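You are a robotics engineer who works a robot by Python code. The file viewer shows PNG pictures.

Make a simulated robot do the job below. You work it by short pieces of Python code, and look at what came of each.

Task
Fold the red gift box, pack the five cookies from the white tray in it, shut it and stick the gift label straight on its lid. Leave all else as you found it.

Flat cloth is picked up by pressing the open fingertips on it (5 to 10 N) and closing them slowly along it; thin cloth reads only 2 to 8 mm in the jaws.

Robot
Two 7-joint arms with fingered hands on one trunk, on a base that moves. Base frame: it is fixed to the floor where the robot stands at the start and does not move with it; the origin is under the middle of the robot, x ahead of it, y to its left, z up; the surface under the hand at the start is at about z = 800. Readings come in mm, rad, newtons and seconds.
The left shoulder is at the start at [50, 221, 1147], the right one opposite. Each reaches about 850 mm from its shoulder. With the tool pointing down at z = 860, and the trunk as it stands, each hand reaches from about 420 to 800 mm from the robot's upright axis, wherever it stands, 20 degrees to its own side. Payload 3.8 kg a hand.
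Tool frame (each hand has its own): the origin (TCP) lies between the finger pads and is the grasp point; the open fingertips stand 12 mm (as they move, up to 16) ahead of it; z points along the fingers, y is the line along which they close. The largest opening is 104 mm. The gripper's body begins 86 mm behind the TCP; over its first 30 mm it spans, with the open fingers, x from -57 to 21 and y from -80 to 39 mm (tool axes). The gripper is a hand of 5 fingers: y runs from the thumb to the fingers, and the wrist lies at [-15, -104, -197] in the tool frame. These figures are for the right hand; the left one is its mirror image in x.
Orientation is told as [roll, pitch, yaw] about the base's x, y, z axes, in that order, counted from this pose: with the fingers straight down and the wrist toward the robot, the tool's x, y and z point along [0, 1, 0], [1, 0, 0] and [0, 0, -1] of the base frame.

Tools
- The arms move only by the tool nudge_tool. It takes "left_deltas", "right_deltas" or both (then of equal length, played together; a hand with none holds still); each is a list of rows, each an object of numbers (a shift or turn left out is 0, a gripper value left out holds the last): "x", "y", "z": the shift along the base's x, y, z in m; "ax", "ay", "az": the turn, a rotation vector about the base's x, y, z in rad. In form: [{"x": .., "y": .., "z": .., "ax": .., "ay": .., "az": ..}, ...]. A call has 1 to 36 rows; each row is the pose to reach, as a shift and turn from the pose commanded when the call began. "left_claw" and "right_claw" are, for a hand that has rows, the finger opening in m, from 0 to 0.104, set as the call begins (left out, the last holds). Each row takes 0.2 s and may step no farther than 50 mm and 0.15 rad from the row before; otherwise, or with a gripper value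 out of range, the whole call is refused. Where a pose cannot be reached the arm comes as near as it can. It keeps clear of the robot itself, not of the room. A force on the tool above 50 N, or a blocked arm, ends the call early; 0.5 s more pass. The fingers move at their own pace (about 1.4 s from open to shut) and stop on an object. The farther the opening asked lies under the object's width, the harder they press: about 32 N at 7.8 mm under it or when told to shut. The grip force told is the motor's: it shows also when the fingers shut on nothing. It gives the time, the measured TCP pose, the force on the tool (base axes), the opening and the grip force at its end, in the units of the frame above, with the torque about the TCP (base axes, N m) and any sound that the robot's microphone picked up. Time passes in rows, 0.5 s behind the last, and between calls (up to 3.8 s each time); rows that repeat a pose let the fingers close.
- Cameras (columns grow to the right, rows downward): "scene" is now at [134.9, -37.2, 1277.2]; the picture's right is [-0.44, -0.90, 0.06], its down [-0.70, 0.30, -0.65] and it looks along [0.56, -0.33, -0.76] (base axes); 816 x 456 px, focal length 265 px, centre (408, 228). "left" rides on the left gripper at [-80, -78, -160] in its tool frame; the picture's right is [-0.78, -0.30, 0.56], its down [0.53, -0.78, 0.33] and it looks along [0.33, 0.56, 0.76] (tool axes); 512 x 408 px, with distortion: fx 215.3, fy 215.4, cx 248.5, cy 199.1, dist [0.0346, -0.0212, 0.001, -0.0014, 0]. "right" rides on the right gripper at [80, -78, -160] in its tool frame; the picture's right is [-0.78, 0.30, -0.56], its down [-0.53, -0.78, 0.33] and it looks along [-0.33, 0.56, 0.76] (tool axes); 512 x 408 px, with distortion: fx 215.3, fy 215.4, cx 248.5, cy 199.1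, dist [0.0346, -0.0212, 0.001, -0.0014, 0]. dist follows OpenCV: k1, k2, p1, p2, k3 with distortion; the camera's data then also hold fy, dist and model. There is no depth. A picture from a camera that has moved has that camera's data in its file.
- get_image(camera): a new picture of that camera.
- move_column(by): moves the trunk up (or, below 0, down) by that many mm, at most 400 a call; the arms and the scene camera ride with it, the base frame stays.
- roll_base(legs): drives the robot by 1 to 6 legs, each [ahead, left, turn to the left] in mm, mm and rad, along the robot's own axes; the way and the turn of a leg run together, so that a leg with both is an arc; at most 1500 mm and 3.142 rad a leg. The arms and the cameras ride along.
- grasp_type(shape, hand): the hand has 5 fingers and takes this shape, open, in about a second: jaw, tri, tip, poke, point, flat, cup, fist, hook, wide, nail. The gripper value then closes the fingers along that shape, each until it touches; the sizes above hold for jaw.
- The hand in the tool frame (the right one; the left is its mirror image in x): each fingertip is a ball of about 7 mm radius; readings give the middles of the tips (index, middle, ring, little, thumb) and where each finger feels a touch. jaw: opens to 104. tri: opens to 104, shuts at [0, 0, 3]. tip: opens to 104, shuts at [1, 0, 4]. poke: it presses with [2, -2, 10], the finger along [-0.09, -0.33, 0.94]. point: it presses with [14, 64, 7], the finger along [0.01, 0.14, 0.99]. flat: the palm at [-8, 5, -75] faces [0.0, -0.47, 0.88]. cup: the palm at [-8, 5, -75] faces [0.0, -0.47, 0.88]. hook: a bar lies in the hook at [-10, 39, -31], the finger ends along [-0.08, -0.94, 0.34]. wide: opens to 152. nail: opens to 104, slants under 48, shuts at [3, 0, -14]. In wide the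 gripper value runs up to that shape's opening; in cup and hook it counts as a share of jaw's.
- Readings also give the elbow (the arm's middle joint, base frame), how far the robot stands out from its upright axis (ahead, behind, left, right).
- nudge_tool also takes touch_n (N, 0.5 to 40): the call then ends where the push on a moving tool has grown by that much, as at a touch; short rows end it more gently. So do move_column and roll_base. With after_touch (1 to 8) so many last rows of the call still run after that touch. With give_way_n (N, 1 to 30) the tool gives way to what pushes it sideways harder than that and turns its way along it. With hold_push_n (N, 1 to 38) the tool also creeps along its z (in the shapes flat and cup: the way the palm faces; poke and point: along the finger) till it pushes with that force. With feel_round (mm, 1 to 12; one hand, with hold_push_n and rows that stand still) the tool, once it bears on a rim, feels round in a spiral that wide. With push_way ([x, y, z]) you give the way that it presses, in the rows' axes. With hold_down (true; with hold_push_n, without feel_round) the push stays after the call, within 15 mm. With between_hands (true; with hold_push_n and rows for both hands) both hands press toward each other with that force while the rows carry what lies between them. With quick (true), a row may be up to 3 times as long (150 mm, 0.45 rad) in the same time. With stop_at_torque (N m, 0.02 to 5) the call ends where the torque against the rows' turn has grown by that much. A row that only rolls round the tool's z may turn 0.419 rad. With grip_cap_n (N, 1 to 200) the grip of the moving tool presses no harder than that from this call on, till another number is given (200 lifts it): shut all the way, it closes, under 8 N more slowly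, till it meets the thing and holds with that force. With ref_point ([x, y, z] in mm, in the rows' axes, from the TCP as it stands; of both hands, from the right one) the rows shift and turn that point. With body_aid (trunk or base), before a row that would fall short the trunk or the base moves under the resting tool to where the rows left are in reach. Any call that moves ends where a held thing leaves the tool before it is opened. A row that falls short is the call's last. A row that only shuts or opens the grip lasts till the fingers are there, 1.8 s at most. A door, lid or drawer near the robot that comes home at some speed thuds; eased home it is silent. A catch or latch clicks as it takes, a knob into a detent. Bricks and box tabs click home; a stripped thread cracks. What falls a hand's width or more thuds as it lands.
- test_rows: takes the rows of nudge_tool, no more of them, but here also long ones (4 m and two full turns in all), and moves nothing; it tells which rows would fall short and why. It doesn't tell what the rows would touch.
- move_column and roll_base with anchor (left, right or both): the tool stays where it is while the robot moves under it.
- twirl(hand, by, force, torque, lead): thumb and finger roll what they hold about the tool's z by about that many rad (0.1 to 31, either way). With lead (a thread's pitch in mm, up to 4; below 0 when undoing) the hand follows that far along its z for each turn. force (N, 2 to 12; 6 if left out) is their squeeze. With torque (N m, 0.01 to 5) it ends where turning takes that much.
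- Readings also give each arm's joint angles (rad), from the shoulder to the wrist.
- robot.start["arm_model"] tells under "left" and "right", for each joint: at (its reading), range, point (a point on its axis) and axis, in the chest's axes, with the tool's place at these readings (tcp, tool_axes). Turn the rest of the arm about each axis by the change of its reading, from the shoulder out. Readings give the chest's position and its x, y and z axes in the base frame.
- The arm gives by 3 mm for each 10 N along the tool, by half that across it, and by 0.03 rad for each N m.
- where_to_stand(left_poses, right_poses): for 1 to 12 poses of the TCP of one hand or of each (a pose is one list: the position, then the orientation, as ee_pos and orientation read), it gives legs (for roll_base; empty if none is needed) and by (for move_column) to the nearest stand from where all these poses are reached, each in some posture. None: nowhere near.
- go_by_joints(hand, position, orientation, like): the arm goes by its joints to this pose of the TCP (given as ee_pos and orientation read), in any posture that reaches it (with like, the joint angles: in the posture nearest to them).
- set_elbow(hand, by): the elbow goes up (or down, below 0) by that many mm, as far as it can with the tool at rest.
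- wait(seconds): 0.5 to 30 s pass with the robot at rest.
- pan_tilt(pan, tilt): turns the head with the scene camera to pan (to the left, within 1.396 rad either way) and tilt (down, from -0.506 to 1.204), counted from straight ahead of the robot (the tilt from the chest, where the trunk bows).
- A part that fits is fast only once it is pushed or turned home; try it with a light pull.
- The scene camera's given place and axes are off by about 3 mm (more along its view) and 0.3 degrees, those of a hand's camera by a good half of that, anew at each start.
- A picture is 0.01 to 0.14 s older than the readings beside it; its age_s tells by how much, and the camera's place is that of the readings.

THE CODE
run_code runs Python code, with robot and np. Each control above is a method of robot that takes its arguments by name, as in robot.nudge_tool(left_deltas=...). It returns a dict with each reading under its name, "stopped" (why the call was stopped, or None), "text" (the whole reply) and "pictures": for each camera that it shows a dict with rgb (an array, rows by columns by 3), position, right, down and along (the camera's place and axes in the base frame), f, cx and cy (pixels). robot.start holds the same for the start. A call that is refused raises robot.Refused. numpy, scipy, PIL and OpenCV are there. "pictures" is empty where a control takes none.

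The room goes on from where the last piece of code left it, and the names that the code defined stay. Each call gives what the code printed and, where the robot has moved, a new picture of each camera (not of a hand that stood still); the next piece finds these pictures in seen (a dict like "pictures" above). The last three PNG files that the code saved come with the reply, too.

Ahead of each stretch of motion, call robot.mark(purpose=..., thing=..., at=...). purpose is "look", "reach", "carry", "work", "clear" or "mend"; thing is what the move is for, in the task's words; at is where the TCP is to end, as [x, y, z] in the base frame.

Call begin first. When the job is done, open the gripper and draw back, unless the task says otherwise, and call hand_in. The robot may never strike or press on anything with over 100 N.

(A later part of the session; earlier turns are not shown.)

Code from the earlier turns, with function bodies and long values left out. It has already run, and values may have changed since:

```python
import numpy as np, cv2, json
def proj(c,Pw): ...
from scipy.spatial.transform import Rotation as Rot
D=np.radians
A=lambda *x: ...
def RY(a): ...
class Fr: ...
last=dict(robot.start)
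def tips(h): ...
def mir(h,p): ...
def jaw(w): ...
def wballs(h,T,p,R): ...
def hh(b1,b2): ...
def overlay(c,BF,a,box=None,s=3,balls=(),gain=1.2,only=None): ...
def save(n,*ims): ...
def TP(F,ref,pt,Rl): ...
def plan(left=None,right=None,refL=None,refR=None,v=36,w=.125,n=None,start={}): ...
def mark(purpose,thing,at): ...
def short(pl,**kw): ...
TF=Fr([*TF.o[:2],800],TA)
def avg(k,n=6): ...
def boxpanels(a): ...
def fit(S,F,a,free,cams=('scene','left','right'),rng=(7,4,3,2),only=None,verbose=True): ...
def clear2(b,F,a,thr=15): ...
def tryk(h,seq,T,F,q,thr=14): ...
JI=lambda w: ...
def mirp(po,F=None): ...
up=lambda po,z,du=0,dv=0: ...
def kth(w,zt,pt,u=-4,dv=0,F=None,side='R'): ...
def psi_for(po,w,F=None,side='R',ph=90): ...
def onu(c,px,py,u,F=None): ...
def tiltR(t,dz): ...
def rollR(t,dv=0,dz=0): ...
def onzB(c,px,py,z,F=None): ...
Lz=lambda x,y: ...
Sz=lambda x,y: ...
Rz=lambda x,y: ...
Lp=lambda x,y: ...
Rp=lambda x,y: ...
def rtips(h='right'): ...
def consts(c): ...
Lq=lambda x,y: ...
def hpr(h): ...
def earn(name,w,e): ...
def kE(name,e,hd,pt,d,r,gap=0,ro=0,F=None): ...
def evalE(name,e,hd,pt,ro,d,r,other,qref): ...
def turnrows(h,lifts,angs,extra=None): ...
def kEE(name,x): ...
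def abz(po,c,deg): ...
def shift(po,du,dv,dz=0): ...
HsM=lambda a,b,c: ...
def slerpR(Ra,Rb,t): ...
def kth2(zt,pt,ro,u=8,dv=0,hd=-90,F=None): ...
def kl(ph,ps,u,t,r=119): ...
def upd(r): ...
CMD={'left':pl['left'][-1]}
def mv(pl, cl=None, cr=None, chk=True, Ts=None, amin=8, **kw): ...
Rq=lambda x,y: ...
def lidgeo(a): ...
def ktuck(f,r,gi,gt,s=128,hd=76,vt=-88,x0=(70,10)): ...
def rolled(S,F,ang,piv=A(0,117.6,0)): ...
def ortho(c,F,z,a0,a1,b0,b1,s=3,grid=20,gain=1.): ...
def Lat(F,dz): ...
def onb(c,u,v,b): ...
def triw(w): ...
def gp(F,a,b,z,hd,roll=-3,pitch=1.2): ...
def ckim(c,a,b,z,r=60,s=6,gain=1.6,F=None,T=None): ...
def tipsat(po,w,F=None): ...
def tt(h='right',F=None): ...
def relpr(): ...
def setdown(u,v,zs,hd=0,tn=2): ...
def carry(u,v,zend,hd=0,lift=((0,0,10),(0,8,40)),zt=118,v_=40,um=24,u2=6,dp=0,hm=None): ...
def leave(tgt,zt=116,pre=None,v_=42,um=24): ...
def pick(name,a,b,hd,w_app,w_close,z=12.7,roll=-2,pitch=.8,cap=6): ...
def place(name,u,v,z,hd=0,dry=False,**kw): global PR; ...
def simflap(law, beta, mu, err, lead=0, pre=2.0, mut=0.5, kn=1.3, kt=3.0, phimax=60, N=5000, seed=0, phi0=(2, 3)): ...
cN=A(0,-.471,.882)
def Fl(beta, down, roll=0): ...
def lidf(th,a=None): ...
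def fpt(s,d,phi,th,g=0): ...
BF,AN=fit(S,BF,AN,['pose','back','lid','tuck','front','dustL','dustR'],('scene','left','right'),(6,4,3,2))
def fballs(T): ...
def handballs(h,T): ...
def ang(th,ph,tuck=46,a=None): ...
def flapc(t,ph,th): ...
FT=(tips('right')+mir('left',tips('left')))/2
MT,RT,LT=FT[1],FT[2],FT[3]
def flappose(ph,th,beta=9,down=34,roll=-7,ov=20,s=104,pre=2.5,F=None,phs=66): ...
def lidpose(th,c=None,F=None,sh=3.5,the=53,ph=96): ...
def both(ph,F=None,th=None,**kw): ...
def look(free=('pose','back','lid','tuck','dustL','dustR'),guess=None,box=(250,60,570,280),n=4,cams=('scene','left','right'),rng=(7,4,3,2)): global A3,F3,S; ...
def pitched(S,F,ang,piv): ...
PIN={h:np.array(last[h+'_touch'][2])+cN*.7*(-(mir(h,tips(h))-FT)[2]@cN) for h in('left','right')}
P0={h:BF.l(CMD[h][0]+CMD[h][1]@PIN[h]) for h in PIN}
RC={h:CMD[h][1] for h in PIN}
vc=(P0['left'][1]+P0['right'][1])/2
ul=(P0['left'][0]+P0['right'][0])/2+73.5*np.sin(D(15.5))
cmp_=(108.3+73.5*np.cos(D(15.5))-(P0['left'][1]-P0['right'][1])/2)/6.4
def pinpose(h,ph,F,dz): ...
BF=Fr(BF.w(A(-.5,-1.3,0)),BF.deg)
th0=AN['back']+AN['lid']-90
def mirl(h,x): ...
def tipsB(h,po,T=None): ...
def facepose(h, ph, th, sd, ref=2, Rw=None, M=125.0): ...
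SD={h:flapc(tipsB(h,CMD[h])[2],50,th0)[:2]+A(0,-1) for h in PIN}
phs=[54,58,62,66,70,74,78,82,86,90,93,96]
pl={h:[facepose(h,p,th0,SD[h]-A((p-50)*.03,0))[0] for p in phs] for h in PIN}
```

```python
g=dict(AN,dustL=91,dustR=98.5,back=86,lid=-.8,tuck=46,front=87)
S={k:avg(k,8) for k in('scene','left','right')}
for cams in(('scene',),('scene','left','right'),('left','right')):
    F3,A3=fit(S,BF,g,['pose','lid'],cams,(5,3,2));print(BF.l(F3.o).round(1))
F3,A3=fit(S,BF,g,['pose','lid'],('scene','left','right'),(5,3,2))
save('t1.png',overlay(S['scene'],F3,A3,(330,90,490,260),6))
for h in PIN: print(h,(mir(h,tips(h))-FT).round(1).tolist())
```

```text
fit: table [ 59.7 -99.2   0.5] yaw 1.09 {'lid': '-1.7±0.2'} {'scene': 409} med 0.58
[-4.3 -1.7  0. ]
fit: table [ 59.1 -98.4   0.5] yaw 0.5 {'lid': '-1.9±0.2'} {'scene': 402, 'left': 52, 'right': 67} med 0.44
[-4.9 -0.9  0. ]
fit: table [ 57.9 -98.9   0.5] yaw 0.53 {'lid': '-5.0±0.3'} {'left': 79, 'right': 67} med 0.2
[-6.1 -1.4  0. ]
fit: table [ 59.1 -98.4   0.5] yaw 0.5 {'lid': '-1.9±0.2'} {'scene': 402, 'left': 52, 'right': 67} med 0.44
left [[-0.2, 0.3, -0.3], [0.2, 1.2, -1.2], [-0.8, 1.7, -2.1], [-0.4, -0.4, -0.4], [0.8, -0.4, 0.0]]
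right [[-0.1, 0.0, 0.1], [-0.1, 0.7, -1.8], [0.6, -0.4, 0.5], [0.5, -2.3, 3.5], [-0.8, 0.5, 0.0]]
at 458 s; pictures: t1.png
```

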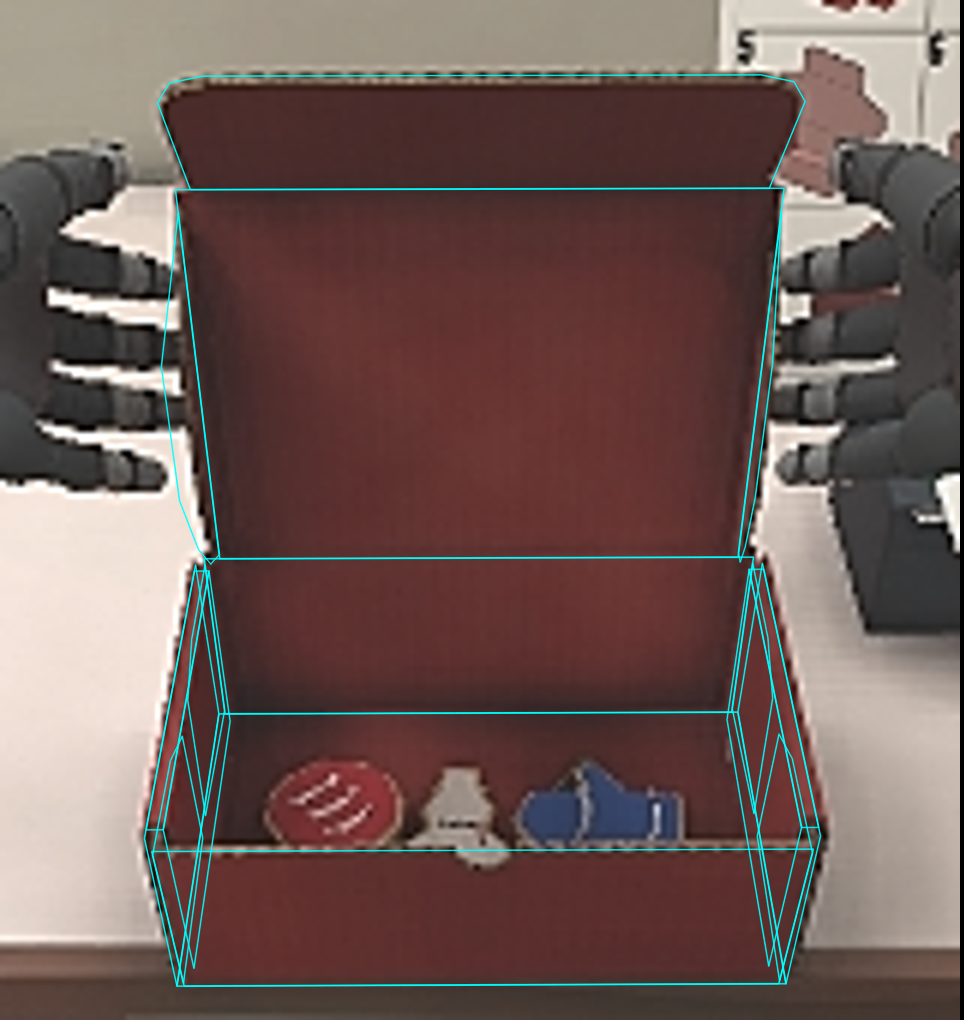

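```python
r=robot.get_image(camera='scene');print([k for k in r.keys()]);print(r['text'][:1500])
```

```text
['stopped', 'text', 'taken', 'pictures']
taken
at 458 s; pictures: none, as the robot has not moved
```

```python
c=avg('scene',12)
def fl(c,box,nm):
    im=overlay(c,F3,None,box,12,gain=1.7)
    for ph,col in((90,(0,255,255)),(96,(255,255,0)),(102,(0,255,0))):
        poly=boxpanels(dict(A3,dustL=ph,dustR=ph))[nm]
        for q in poly[2:5]:
            x=((proj(c,F3.w(q))+.5-box[:2])*12).astype(int);cv2.circle(im,tuple(x.tolist()),3,col,-1)
    for q in boxpanels(A3)[nm][:2]: cv2.circle(im,tuple(((proj(c,F3.w(q))+.5-box[:2])*12).astype(int).tolist()),3,(255,0,255),-1)
    return im
save('t1.png',fl(c,np.array((345,115,380,190)),'dustL'),fl(c,np.array((440,115,475,190)),'dustR'),fl(dict(c,rgb=seen['scene']['rgb']),np.array((345,115,380,190)),'dustL'))
print(TF.l(np.array(c['position'])))
```

```text
Traceback (most recent call last):
  File "code269", line 10, in <module>
    save('t1.png',fl(c,np.array((345,115,380,190)),'dustL'),fl(c,np.array((440,115,475,190)),'dustR'),fl(dict(c,rgb=seen['scene']['rgb']),np.array((345,115,380,190)),'dustL'))
                  ~~^^^^^^^^^^^^^^^^^^^^^^^^^^^^^^^^^^^^^^^
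  File "code269", line 3, in fl
    im=overlay(c,F3,None,box,12,gain=1.7)
  File "code8", line 109, in overlay
    x0,y0,x1,y1=box or (0,0,c['rgb'].shape[1],c['rgb'].shape[0])
                ^^^^^^^^^^^^^^^^^^^^^^^^^^^^^^^^^^^^^^^^^^^^^^^^
ValueError: The truth value of an array with more than one element is ambiguous. Use a.any() or a.all()
at 458 s; pictures: none, as the robot has not moved
```

```python
def fl(c,box,nm):
    im=overlay(c,F3,None,box,12,gain=1.7);o=np.array(box[:2])
    for ph,col in((90,(0,255,255)),(96,(255,255,0)),(102,(0,255,0))):
        poly=boxpanels(dict(A3,dustL=ph,dustR=ph))[nm]
        for q in poly[2:5]:
            x=((proj(c,F3.w(q))+.5-o)*12).astype(int);cv2.circle(im,tuple(x.tolist()),3,col,-1)
    for q in boxpanels(A3)[nm][:2]: cv2.circle(im,tuple(((proj(c,F3.w(q))+.5-o)*12).astype(int).tolist()),3,(255,0,255),-1)
    return im
save('t1.png',fl(c,(345,115,380,190),'dustL'),fl(c,(440,115,475,190),'dustR'),fl(dict(c,rgb=seen['scene']['rgb']),(345,115,380,190),'dustL'))
print(TF.l(np.array(c['position'])))
```

```text
[-396.03890477  -96.87120359  488.4       ]
at 458 s; pictures: t1.png
```

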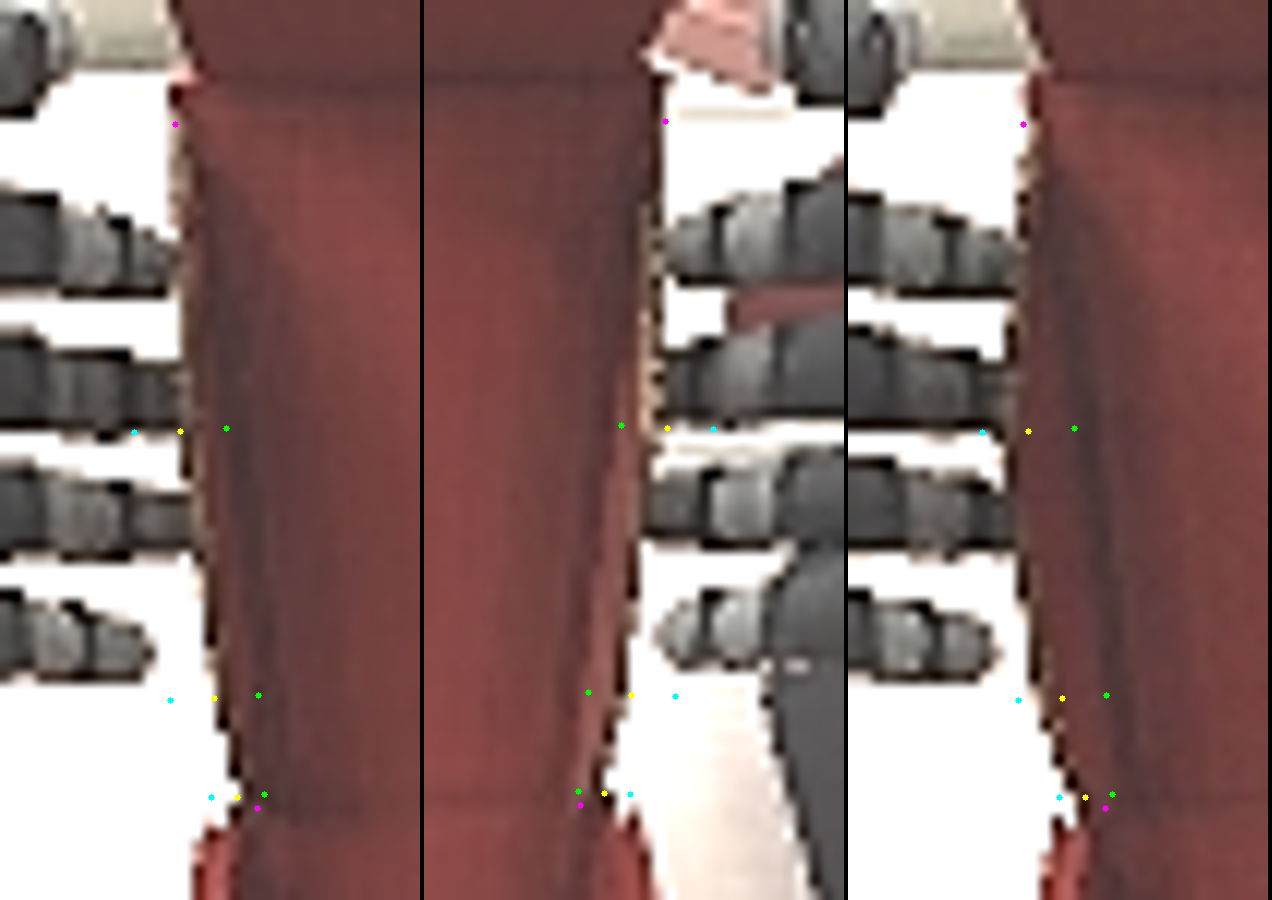

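```python
BF=Fr(TF.w(A(59.5,-98.6,.5)),TF.deg+.4);AN.update(back=86,lid=-1.6,front=87,tuck=46,dustL=98,dustR=98);th0=AN['back']+AN['lid']-90
M0={h:BF.l(CMD[h][0]+CMD[h][1]@mir(h,MT)) for h in PIN};print(M0)
C0={h:flapc(mirl(h,M0[h]),90,th0) for h in PIN};print(C0)
def angs(th,bk=None):
    bk=min(90.5,86+max(0,th-th0)*.8) if bk is None else bk;return dict(AN,back=bk,lid=th+90-bk)
def lidpose(h,th,rad,inn,beta,down,roll,bk=None):
    a=angs(th,bk);hh_,e,n=lidf(th,a);c=C0[h];x=hh_+(c[0]-rad)*e-(c[1]*(1-rad/c[0]))*n;x[1]=-(108.3+c[2]-inn)
    po=TP(BF,MT,x,Fl(beta,down,roll));return (mirp(po) if h=='left' else po)
K=[(th0,.8,.5,12.5,34,-8.5),(th0,1.6,1,16.5,34,-10.5),(th0+1,2.5,1.5,20,34,-12)]+[(th,2.5+(th+5)*.025,1.5,20,34+(th+5)*.12,-12) for th in(-2,1,4.5,8,12,16,20,23,25)]
pl={h:[lidpose(h,*k) for k in K] for h in PIN}
print(short(pl));print([(BF.l(lidpose(h,th0,0,0,9,34,-7)[0])-BF.l(CMD[h][0])).round(1) for h in PIN])
for th in(25,40,52): print(th,clear2(wballs('right',FT,*lidpose('right',th,3.5,1.5,20,34+(th+5)*.12,-12)),BF,angs(th),14))
mark('work','lid of the red gift box',lidpose('right',52,4,1.5,20,41,-12)[0])
r=mv(pl,chk=False)
rtips('left');rtips('right')
look(guess=angs(24),free=('pose','back','lid','tuck'),box=(310,85,510,265))
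```

```text
{'left': array([ 66.46089639, 109.33506902, 186.99277407]), 'right': array([  65.94774511, -108.26802943,  187.41690577])}
{'left': array([101.6,  26.9,   1. ]), 'right': array([101.9,  27.5,  -0. ])}
N=12 every row is in reach
[array([ 1.3, -1.6,  0. ]), array([-1.3, -1.6, -0. ])]
25 {'lid:i2': 2, 'tuck:t2': 14, 'dustR:i2': -5, 'dustR:m2': -6, 'dustR:r2': 0, 'dustR:l2': 13}
40 {'lid:i2': -3, 'lid:t2': 14, 'dustR:i2': -6, 'dustR:m2': -6, 'dustR:r2': 0, 'dustR:l2': 12}
52 {'lid:i1': 13, 'lid:i2': -5, 'dustR:i1': 13, 'dustR:i2': -7, 'dustR:m2': -6, 'dustR:r2': 0}
stopped: None t 461.1
  left B [-58.3  68.2 231.9] F [0.7 0.  0.2] M [ 0.07 -0.03  0.1 ] w 0.3 g 0.1 q [ 0.5  0.3 -0.1  2.1  0.9 -1.4  1.7]
  right B [-58.9 -64.7 233.7] F [ 0.1 -0.7  0.1] M [-0.04 -0.03 -0.08] w 0.0 g 0.1 q [ 1.   1.  -0.8  2.1  1.3 -0.7  2.1]
  > left_touch: [[-12.1, 95.3, -20.1], -, -, -, -]
  > right_touch: [-, [-10.1, 104.5, -11.8], -, -, -]
  > left joints allow a turn about the tool's z of: [4.014, -1.745]
  > right joints allow a turn about the tool's z of: [2.269, -6.283]
  > stops so far: 1
  off left [ 0.6  2.  -0.8] 0.2
left tips [[18.3, 113.4, 185.4], [11.6, 114.0, 160.9], [-9.6, 113.2, 150.4], [-42.6, 121.1, 148.3], [2.6, 125.6, 236.4]] 
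 touch [[18.4, 108.4, 185.7], None, None, None, None]
right tips [[18.0, -110.2, 188.0], [11.2, -105.5, 164.0], [-8.7, -110.1, 152.6], [-42.2, -113.5, 150.3], [1.6, -122.5, 236.9]] 
 touch [None, [12.5, -99.2, 163.9], None, None, None]
fit: table [ 49.6 -98.9   0.5] yaw 0.76 {'back': '84.4±0.6', 'lid': '24.9±1.4', 'tuck': '76.8±5.4'} {'scene': 328, 'left': 74, 'right': 82} med 0.39
at 461 s; pictures: scene, right, left, t1.png, t2.png
```

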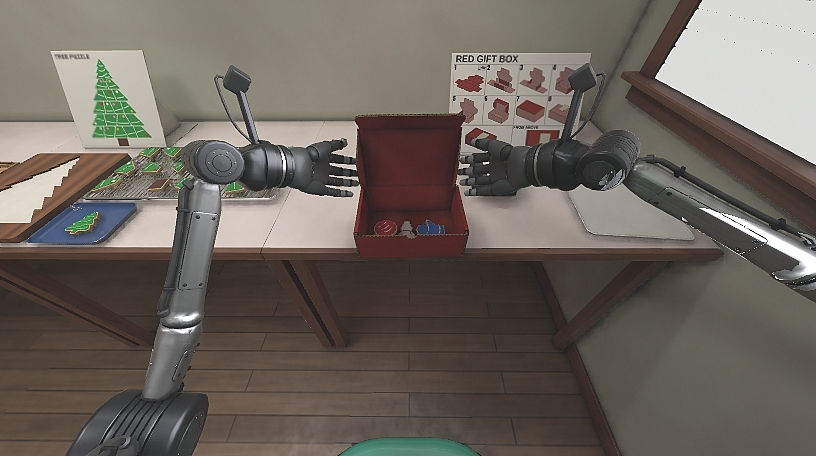

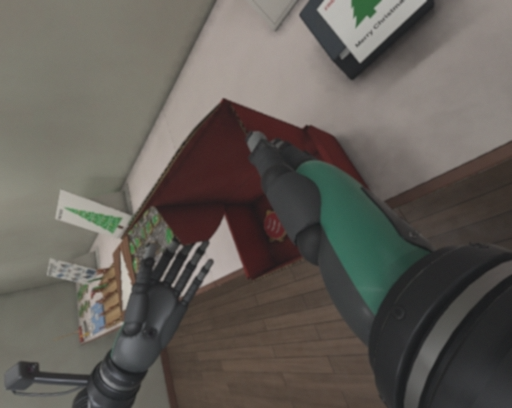

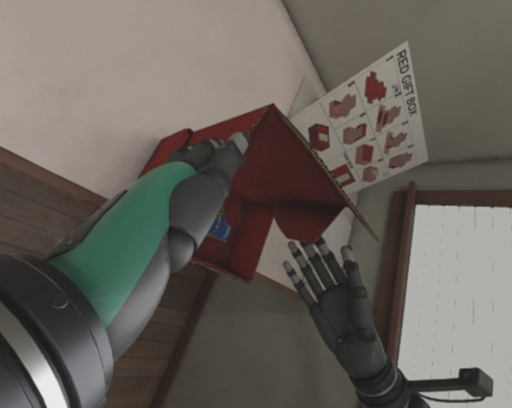

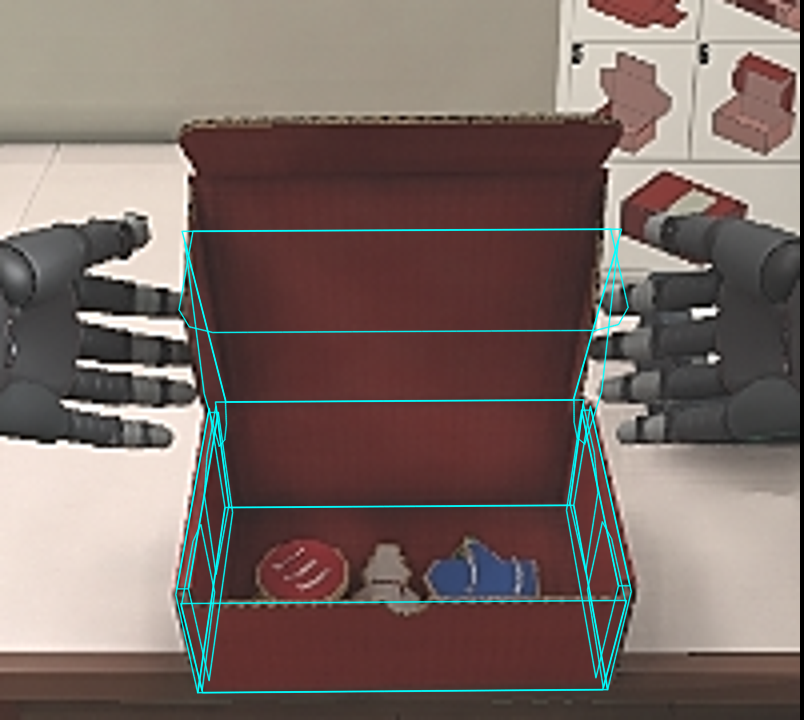

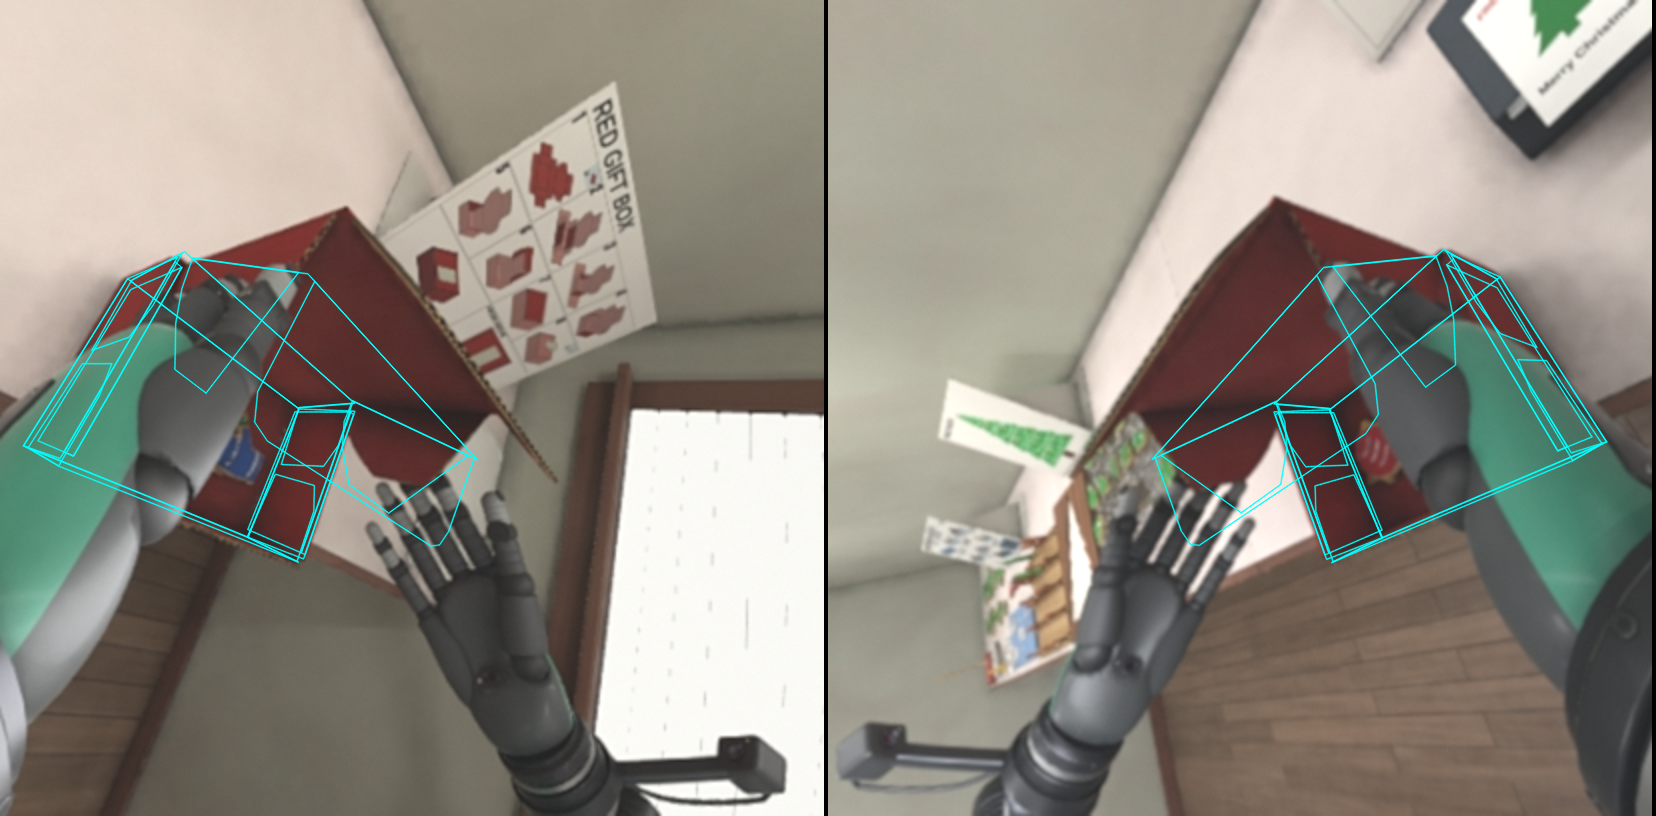

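```python
F0=Fr(TF.w(A(49.6,-98.9,.5)),TF.deg+.7)
S={k:avg(k,8) for k in('scene','left','right')}
F3,A3=fit(S,F0,dict(AN,back=88,lid=0,tuck=46,dustL=92,dustR=98),['pose','back','lid','tuck','front'],('scene','left','right'),(8,6,4,3,2))
save('t1.png',overlay(S['scene'],F3,A3,(330,90,490,270),5))
save('t2.png',overlay(S['left'],F3,A3,(100,70,420,330),2,gain=1.5),overlay(S['right'],F3,A3,(90,70,410,330),2,gain=1.5))
```

```text
fit: table [ 50.1 -99.1   0.5] yaw 0.99 {'back': '88.8±0.5', 'lid': '2.7±0.8', 'tuck': '44.1±0.5', 'front': '86.1±0.4'} {'scene': 411, 'left': 171, 'right': 154} med 0.27
at 461 s; pictures: t1.png, t2.png
```

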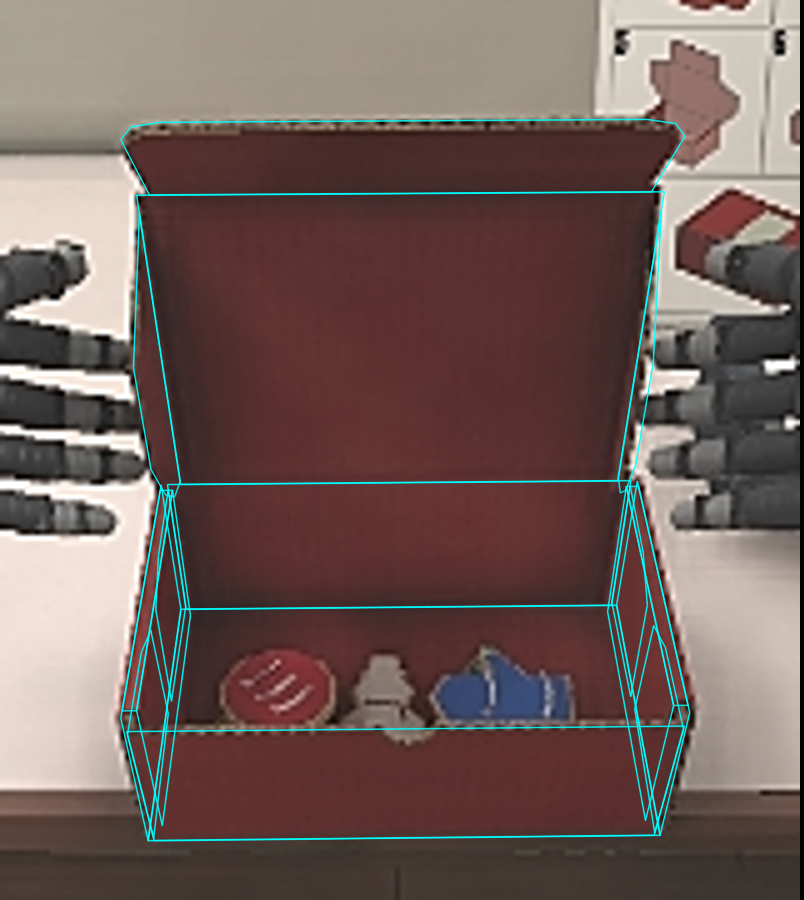

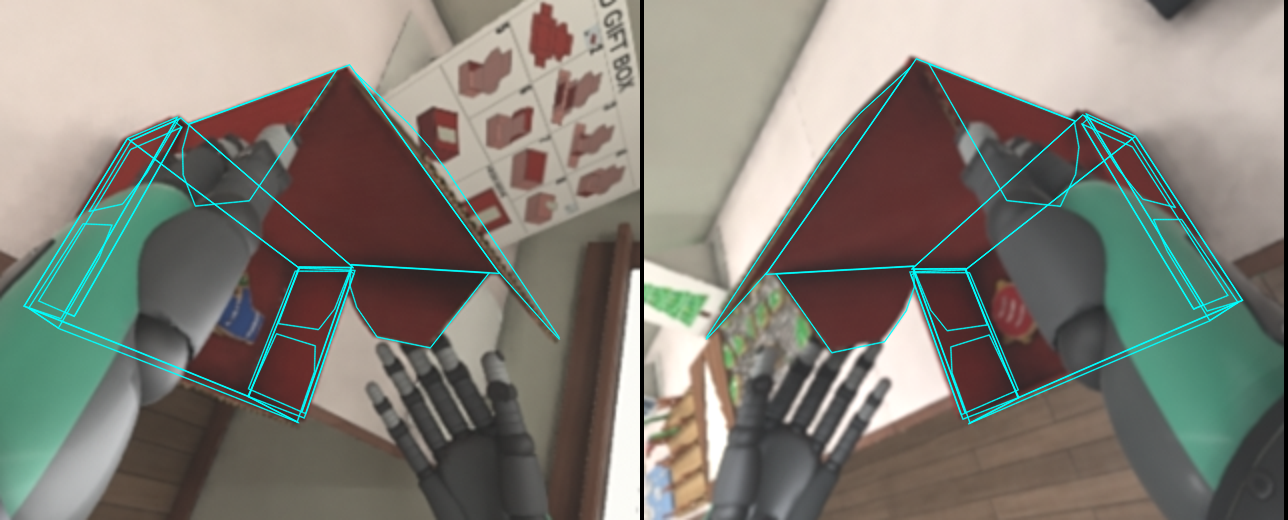

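```python
BF=F3;AN=dict(A3,tuck=45);th0=AN['back']+AN['lid']-90;print(th0)
WJ=66;TJ=jaw(WJ);TJ[0]=[6,WJ/2+7,3.8];TJ[1]=[-11.5,WJ/2+7,4.4];print(TJ)
def Rj(gam,yaw,tw):
    y=A(np.sin(D(gam))*np.cos(D(yaw)),np.sin(D(yaw)),np.cos(D(gam))*np.cos(D(yaw)));z=A(0,1,0)-y*y[1];z/=np.linalg.norm(z)
    return Rot.from_rotvec(y*D(tw)).as_matrix()@np.c_[np.cross(y,z),y,z]
def tuckc(t,th,fo,a=None):
    h,e,n=lidf(th,a);x=t-h-151*e;return np.round([x@(e*np.cos(D(fo))-n*np.sin(D(fo))),t[1],x@(n*np.cos(D(fo))+e*np.sin(D(fo)))],1)
def jp(h,th,ph,s,d,gam=35,yaw=20,tw=0,g=8.5,a=None,co=1.):
    a=a or AN;hh_,e,n=lidf(th,a);o=A(0,-1,0)
    x=hh_+s*e+108.3*o+d*(np.cos(D(ph))*o-np.sin(D(ph))*n)+g*(np.sin(D(ph))*o+np.cos(D(ph))*n)
    po=TP(BF,TJ[4],x,RY(-th*co)@Rj(gam,yaw,tw));return mirp(po) if h=='left' else po
for gam,yaw,tw,s in[(35,20,0,107),(35,20,-15,107),(35,20,15,107),(42,20,0,108)]:
    print('--',gam,yaw,tw)
    po=jp('right',0,96,s,48,gam,yaw,tw);print([tuckc(BF.l(po[0]+po[1]@t),0,45).tolist() for t in TJ[:4]])
    for h in('right','left'):
        q=np.array(last[h+'_joint angles'])
        tryk(h,[(str(th),jp(h,th,96,s,48,gam,yaw,tw),ang(th,96,45)) for th in(0,30,58)],TJ,BF,q,9)
```

```text
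1.4842719186157325
[[  6.          40.           3.8       ]
 [-11.5         40.           4.4       ]
 [-27.63461538  41.           0.        ]
 [-42.63461538  39.82692308 -16.44230769]
 [  0.         -41.           2.36538462]]
-- 35 20 0
[[22.3, -82.7, 7.9], [5.0, -82.1, 10.8], [-10.4, -85.9, 16.0], [-24.4, -101.8, 23.0]]
0 [ 1.3  0.2 -0.1  0.3  2.  -1.6 -1.1] e 3 0.01 mg 0.29 wr 625 elb [-220. -370.  260.] {'lid:m2': 3, 'tuck:i2': -1, 'tuck:m2': 2, 'dustR:t2': 0}
30 [ 0.9  0.2 -0.1  0.9  2.1 -1.6 -1.4] e 0 0.0 mg 0.37 wr 589 elb [-270. -380.  170.] {'lid:m2': 3, 'tuck:i2': -1, 'tuck:m2': 2, 'dustR:t2': -1}
58 [ 0.8  0.2 -0.1  0.9  2.1 -1.8 -1.9] e 0 0.0 mg 0.21 wr 582 elb [-300. -380.  150.] {'lid:m2': 3, 'tuck:i2': -1, 'tuck:m2': 2, 'dustR:t2': -1, 'sideR:t2': 7, 'ridgeR:t2': 5, 'inR:t2': 5}
0 [ 1.2  0.2 -0.   0.5  1.9 -1.5 -1. ] e 0 0.0 mg 0.46 wr 616 elb [-230.  170.  230.] {'lid:m2': 3, 'tuck:i2': -1, 'tuck:m2': 2, 'dustL:t2': 0}
30 [ 0.8  0.2  0.   0.9  2.  -1.6 -1.4] e 0 0.0 mg 0.38 wr 579 elb [-280.  170.  160.] {'lid:m2': 3, 'tuck:i2': -1, 'tuck:m2': 2, 'dustL:t2': -1}
58 [ 0.7  0.2  0.   1.   2.  -1.8 -1.9] e 0 0.0 mg 0.23 wr 573 elb [-310.  180.  130.] {'lid:m2': 3, 'tuck:i2': -1, 'tuck:m2': 2, 'dustL:t2': 0, 'sideL:t2': 7, 'ridgeL:t2': 5, 'inL:t2': 5}
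-- 35 20 -15
[[21.7, -81.3, 7.5], [5.1, -85.0, 11.8], [-8.5, -92.6, 18.1], [-17.6, -111.5, 25.4]]
0 [ 1.   0.4 -0.4  1.   2.2 -1.2 -1. ] e 0 0.0 mg 0.68 wr 576 elb [-270. -420.  190.] {'lid:m2': 4, 'tuck:i2': -1, 'tuck:m2': 3, 'dustR:t2': 0}
30 [ 0.7  0.4 -0.2  1.2  2.2 -1.3 -1.5] e 0 0.0 mg 0.64 wr 539 elb [-330. -420.  130.] {'lid:m2': 4, 'tuck:i2': -1, 'tuck:m2': 3, 'dustR:t2': -1}
58 [ 0.6  0.3 -0.1  1.2  2.2 -1.5 -2.1] e 0 0.0 mg 0.46 wr 550 elb [-350. -400.  110.] {'lid:m2': 4, 'tuck:i2': -1, 'tuck:m2': 3, 'dustR:t2': 0, 'sideR:t2': 6, 'ridgeR:t2': 5, 'inR:t2': 5}
0 [ 0.9  0.2 -0.1  1.   1.8 -1.3 -0.9] e 0 0.0 mg 0.63 wr 567 elb [-280.  190.  170.] {'lid:m2': 4, 'tuck:i2': -1, 'tuck:m2': 3, 'dustL:t2': 0}
30 [ 0.6  0.2  0.1  1.3  2.  -1.4 -1.4] e 0 0.0 mg 0.58 wr 529 elb [-330.  180.  120.] {'lid:m2': 4, 'tuck:i2': -1, 'tuck:m2': 3, 'dustL:t2': -1}
58 [ 0.5  0.1  0.1  1.2  2.  -1.6 -2. ] e 0 0.0 mg 0.41 wr 540 elb [-350.  170.  100.] {'lid:m2': 4, 'tuck:i2': -1, 'tuck:m2': 3, 'dustL:t2': 0, 'sideL:t2': 6, 'ridgeL:t2': 5, 'inL:t2': 5}
-- 35 20 15
[[22.6, -84.2, 8.4], [5.8, -79.4, 9.6], [-10.5, -79.1, 13.5], [-28.5, -90.8, 19.7]]
0 [ 1.2  0.2 -0.1  0.3  2.1 -1.7 -0.9] e 33 0.08 mg 0.29 wr 670 elb [-220. -360.  250.] {'lid:m2': 3, 'lid:r2': 9, 'tuck:i2': 0, 'tuck:m2': 1, 'tuck:r2': 9, 'dustR:t2': 0}
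30 [ 1.2  0.2 -0.2  0.3  2.1 -1.9 -1.5] e 11 0.02 mg 0.1 wr 637 elb [-220. -370.  240.] {'lid:m2': 3, 'lid:r2': 9, 'tuck:i2': 0, 'tuck:m2': 1, 'tuck:r2': 9, 'dustR:t2': -1}
58 [ 1.1  0.2 -0.4  0.4  2.2 -2.  -2. ] e 0 0.0 mg 0.02 wr 618 elb [-240. -380.  220.] {'lid:m2': 3, 'lid:r2': 9, 'tuck:i2': 0, 'tuck:m2': 1, 'tuck:r2': 9, 'dustR:t2': -1, 'sideR:t2': 7, 'ridgeR:t2': 5, 'inR:t2': 5}
0 [ 1.2  0.1  0.4  0.3  1.5 -1.7 -0.9] e 27 0.06 mg 0.27 wr 662 elb [-220.  160.  250.] {'lid:m2': 3, 'lid:r2': 9, 'tuck:i2': 0, 'tuck:m2': 1, 'tuck:r2': 9, 'dustL:t2': 0}
30 [ 1.2  0.1  0.3  0.3  1.6 -2.  -1.5] e 4 0.01 mg 0.05 wr 628 elb [-220.  160.  240.] {'lid:m2': 3, 'lid:r2': 9, 'tuck:i2': 0, 'tuck:m2': 1, 'tuck:r2': 9, 'dustL:t2': -1}
58 [ 1.   0.2 -0.1  0.6  2.  -2.  -1.9] e 0 0.0 mg 0.04 wr 609 elb [-260.  180.  190.] {'lid:m2': 3, 'lid:r2': 9, 'tuck:i2': 0, 'tuck:m2': 1, 'tuck:r2': 9, 'dustL:t2': 0, 'sideL:t2': 7, 'ridgeL:t2': 5, 'inL:t2': 5}
-- 42 20 0
[[13.9, -82.7, 10.4], [-3.6, -82.1, 11.1], [-19.5, -85.9, 14.4], [-34.3, -101.8, 19.7]]
0 [ 1.3  0.2 -0.2  0.3  2.  -1.5 -0.9] e 3 0.01 mg 0.29 wr 625 elb [-220. -370.  260.] {'lid:i2': 9, 'lid:m2': 3, 'tuck:i2': 2, 'tuck:m2': 3, 'dustR:t2': 0}
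30 [ 0.9  0.2 -0.1  0.8  2.1 -1.6 -1.3] e 0 0.0 mg 0.4 wr 589 elb [-270. -380.  170.] {'lid:i2': 9, 'lid:m2': 3, 'tuck:i2': 2, 'tuck:m2': 3, 'dustR:t2': 0}
58 [ 0.8  0.2 -0.1  0.9  2.1 -1.8 -1.8] e 0 0.0 mg 0.24 wr 583 elb [-300. -380.  150.] {'lid:i2': 9, 'lid:m2': 3, 'tuck:i2': 2, 'tuck:m2': 3, 'dustR:t2': -1, 'sideR:t2': 7, 'ridgeR:t2': 6, 'inR:t2': 6}
0 [ 1.2  0.2 -0.   0.5  1.9 -1.5 -0.9] e 0 0.0 mg 0.46 wr 616 elb [-230.  170.  230.] {'lid:i2': 9, 'lid:m2': 3, 'tuck:i2': 2, 'tuck:m2': 3, 'dustL:t2': -1}
30 [ 0.8  0.2  0.1  0.9  2.  -1.6 -1.2] e 0 0.0 mg 0.4 wr 580 elb [-280.  170.  160.] {'lid:i2': 9, 'lid:m2': 3, 'tuck:i2': 2, 'tuck:m2': 3, 'dustL:t2': 0}
58 [ 0.7  0.2  0.   1.   2.  -1.8 -1.8] e 0 0.0 mg 0.25 wr 574 elb [-310.  170.  130.] {'lid:i2': 9, 'lid:m2': 3, 'tuck:i2': 2, 'tuck:m2': 3, 'dustL:t2': 0, 'sideL:t2': 7, 'ridgeL:t2': 6, 'inL:t2': 6}
at 461 s; pictures: none, as the robot has not moved
```

```python
JK=dict(gam=35,yaw=18,tw=-28)
po=jp('right',0,96,107,48,**JK);print([tuckc(BF.l(po[0]+po[1]@t),0,45).tolist() for t in TJ[:4]],(BF.R.T@po[1]).round(2))
seqJ=[('pre',45,114,48,38),('49',49,114,48,8.5),('65',65,114,48,8.5),('80',80,114,48,8.5),('96',96,113,48,8.5)]
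for h in('right','left'):
    q=np.array(last[h+'_joint angles'])
    q=tryk(h,[(k,jp(h,0,p,s,d,g=g,**JK),ang(0,max(p,49),45)) for k,p,s,d,g in seqJ]+[(str(th),jp(h,th,96,106,48,**JK),ang(th,96,45)) for th in(0,30,58)],TJ,BF,q,12)
pre={h:jp(h,0,45,114,48,g=40,**JK) for h in PIN}
print('flat at pre',clear2(wballs('right',FT,*pre['right']),BF,ang(0,49,45),30),'open jaw',clear2(wballs('right',jaw(104),*pre['right']),BF,ang(0,49,45),30))
print(BF.l(pre['right'][0]).round(),BF.l(CMD['right'][0]).round(),np.degrees(Rot.from_matrix(pre['right'][1]@CMD['right'][1].T).magnitude()))
```

```text
[[21.0, -82.8, 8.3], [5.9, -90.1, 13.4], [-5.3, -100.7, 19.9], [-9.8, -121.6, 26.4]] [[-0.81  0.55  0.23]
 [ 0.45  0.31  0.84]
 [ 0.39  0.78 -0.49]]
pre [ 1.   0.5 -0.4  0.9  2.2 -1.1 -1. ] e 0 0.0 mg 0.7 wr 581 elb [-270. -440.  210.] {}
49 [ 0.9  0.5 -0.3  1.1  2.1 -1.  -0.9] e 0 0.0 mg 0.75 wr 553 elb [-290. -450.  190.] {'dustR:t2': -1}
65 [ 0.9  0.5 -0.3  1.2  2.1 -0.9 -0.9] e 0 0.0 mg 0.79 wr 542 elb [-300. -450.  180.] {'tuck:i2': 11, 'dustR:t2': 0}
80 [ 0.8  0.5 -0.3  1.3  2.  -0.9 -0.9] e 0 0.0 mg 0.83 wr 534 elb [-300. -440.  170.] {'tuck:i2': 7, 'tuck:m2': 12, 'dustR:t2': -1}
96 [ 0.8  0.5 -0.3  1.3  2.  -0.9 -0.8] e 0 0.0 mg 0.85 wr 529 elb [-300. -440.  170.] {'lid:m2': 12, 'tuck:i2': 4, 'tuck:m2': 9, 'dustR:t2': 0}
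0 [ 0.8  0.4 -0.3  1.3  2.  -0.9 -0.9] e 0 0.0 mg 0.84 wr 531 elb [-300. -430.  160.] {'lid:m2': 5, 'lid:r2': 12, 'tuck:i2': -1, 'tuck:m2': 4, 'tuck:r2': 12, 'dustR:t2': 0}
30 [ 0.5  0.3 -0.   1.5  2.1 -1.1 -1.5] e 0 0.0 mg 0.69 wr 500 elb [-370. -400.  100.] {'lid:m2': 5, 'lid:r2': 12, 'tuck:i2': -1, 'tuck:m2': 4, 'tuck:r2': 12, 'dustR:t2': -1}
58 [ 0.4  0.2  0.1  1.3  2.2 -1.5 -2.2] e 0 0.0 mg 0.54 wr 533 elb [-380. -370.   90.] {'frontR:t2': 9, 'lid:m2': 5, 'lid:r2': 12, 'tuck:i2': -1, 'tuck:m2': 4, 'tuck:r2': 12, 'dustR:t2': 0, 'sideR:t2': 4, 'ridgeR:t2': 4, 'inR:t2': 5}
pre [ 0.9  0.3 -0.   1.   1.8 -1.1 -0.9] e 0 0.0 mg 0.71 wr 570 elb [-270.  210.  180.] {}
49 [ 0.8  0.3 -0.   1.2  1.8 -1.1 -0.8] e 0 0.0 mg 0.71 wr 543 elb [-290.  210.  160.] {'dustL:t2': -1}
65 [ 0.8  0.3 -0.   1.3  1.7 -1.1 -0.8] e 0 0.0 mg 0.7 wr 532 elb [-300.  210.  150.] {'tuck:i2': 11, 'dustL:t2': -1}
80 [ 0.8  0.3 -0.1  1.3  1.7 -1.  -0.8] e 0 0.0 mg 0.69 wr 524 elb [-300.  210.  150.] {'tuck:i2': 7, 'tuck:m2': 12, 'dustL:t2': -1}
96 [ 0.7  0.3 -0.1  1.4  1.7 -1.  -0.8] e 0 0.0 mg 0.67 wr 520 elb [-310.  200.  140.] {'lid:m2': 12, 'tuck:i2': 4, 'tuck:m2': 9, 'dustL:t2': -1}
0 [ 0.7  0.3 -0.1  1.4  1.7 -1.  -0.8] e 0 0.0 mg 0.67 wr 521 elb [-310.  200.  140.] {'lid:m2': 5, 'lid:r2': 12, 'tuck:i2': -1, 'tuck:m2': 4, 'tuck:r2': 12, 'dustL:t2': -1}
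30 [ 0.5  0.1  0.1  1.5  1.9 -1.2 -1.5] e 0 0.0 mg 0.54 wr 491 elb [-370.  170.   90.] {'lid:m2': 5, 'lid:r2': 12, 'tuck:i2': -1, 'tuck:m2': 4, 'tuck:r2': 12, 'dustL:t2': -1}
58 [ 0.4  0.1  0.2  1.3  2.1 -1.5 -2.1] e 0 0.0 mg 0.46 wr 524 elb [-390.  140.   80.] {'frontL:t2': 9, 'lid:m2': 5, 'lid:r2': 12, 'tuck:i2': -1, 'tuck:m2': 4, 'tuck:r2': 12, 'dustL:t2': -1, 'sideL:t2': 4, 'ridgeL:t2': 4, 'inL:t2': 5}
flat at pre {} open jaw {}
[  96. -160.  231.] [-51. -64. 233.] 102.02251849757364
at 461 s; pictures: none, as the robot has not moved
```

```python
ks={}
for h,sv in(('left',1),('right',-1)):
    c=CMD[h];k1=up(c,0,4,sv*52);m=(BF.w(mirl(h,A(15,-158,240))),slerpR(c[1],pre[h][1],.42));ks[h]=[k1,m,pre[h]]
pl=plan(left=ks['left'],right=ks['right'],start=CMD,v=22,w=.12)
print(short(pl))
for i in range(len(pl['right'])): print(i,BF.l(pl['right'][i][0]).round(),clear2(wballs('right',FT,*pl['right'][i]),BF,ang(0,49,45),14),clear2(wballs('left',FT,*pl['left'][i]),BF,ang(0,49,45),14))
```

```text
N=19 every row is in reach
0 [-51. -75. 233.] {} {'dustL:i2': 13}
1 [-50. -98. 233.] {'dustR:i2': 0, 'dustR:m2': 6} {'dustL:i2': -6, 'dustL:m2': 0}
2 [ -47. -116.  233.] {'dustR:i2': -2, 'dustR:m2': -7, 'dustR:r2': 13} {'dustL:i2': 3, 'dustL:m2': -3, 'dustL:r2': 11}
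3 [ -42. -127.  233.] {'dustR:i2': 13, 'dustR:m2': 10, 'dustR:r2': 10} {'dustL:m2': 13, 'dustL:r2': 9}
4 [ -33. -137.  234.] {} {}
5 [ -23. -144.  236.] {} {}
6 [ -12. -150.  238.] {} {}
7 [  -0. -154.  239.] {} {}
8 [  10. -157.  240.] {} {}
9 [  19. -159.  240.] {} {}
10 [  28. -161.  240.] {} {}
11 [  37. -162.  239.] {} {}
12 [  46. -163.  239.] {} {}
13 [  56. -164.  238.] {} {}
14 [  65. -164.  237.] {} {}
15 [  74. -164.  235.] {} {}
16 [  83. -163.  234.] {} {}
17 [  92. -161.  232.] {} {}
18 [  96. -160.  231.] {} {}
at 461 s; pictures: scene
```

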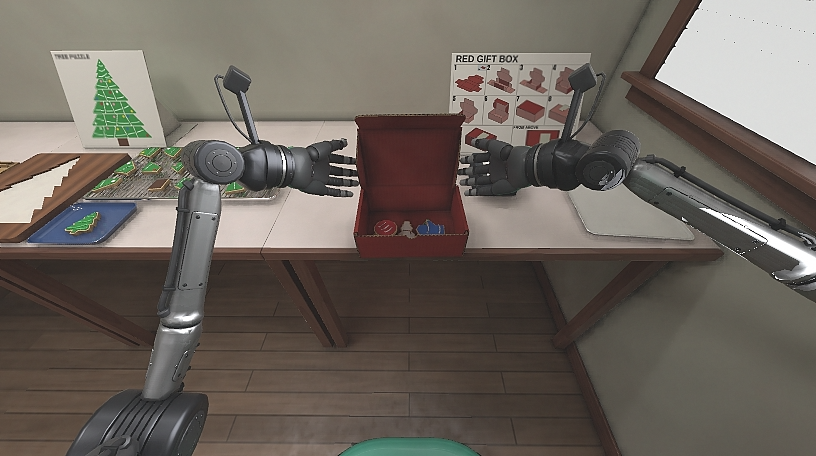

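```python
mark('mend','lid of the red gift box',pre['right'][0])
r=mv(pl,Ts={'left':FT,'right':FT})
for h in('left','right'): r=upd(robot.grasp_type(shape='jaw',hand=h));CMD[h]=CMD[h]
look(guess=dict(AN,dustL=49,dustR=49,lid=0,back=87),free=('pose','back','lid','tuck','front','dustL','dustR'),box=(290,70,530,280))
```

```text
stopped: None t 465.5
  left B [ 96.1 156.9 230.2] F [-0.   0.1  0.1] M [-0.   -0.02 -0.04] w 96.0 g 0.0 q [ 0.9  0.2  0.1  1.   1.7 -1.2 -0.9]
  right B [  97.4 -159.1  229.8] F [ 0.4 -0.3 -0.3] M [-0.   -0.02 -0.01] w 0.0 g 0.1 q [ 1.   0.4 -0.3  0.9  2.1 -1.1 -1. ]
  > left joints allow a turn about the tool's z of: [0.349, -2.967]
  > right joints allow a turn about the tool's z of: [2.793, -0.349]
  > stops so far: 1
  off left [ 0.5 -2.9 -0.4] 0.1
  off right [ 1.8  0.8 -0.8] 0.1
fit: table [ 50.4 -97.3   0.5] yaw 0.95 {'back': '89.2±0.4', 'lid': '-1.4±0.5', 'tuck': '43.3±0.4', 'front': '86.0±0.4', 'dustL': '54.5±0.4', 'dustR': '55.0±0.5'} {'scene': 477, 'left': 202, 'right': 226} med 0.22
at 467 s; pictures: scene, right, left, t1.png, t2.png
```

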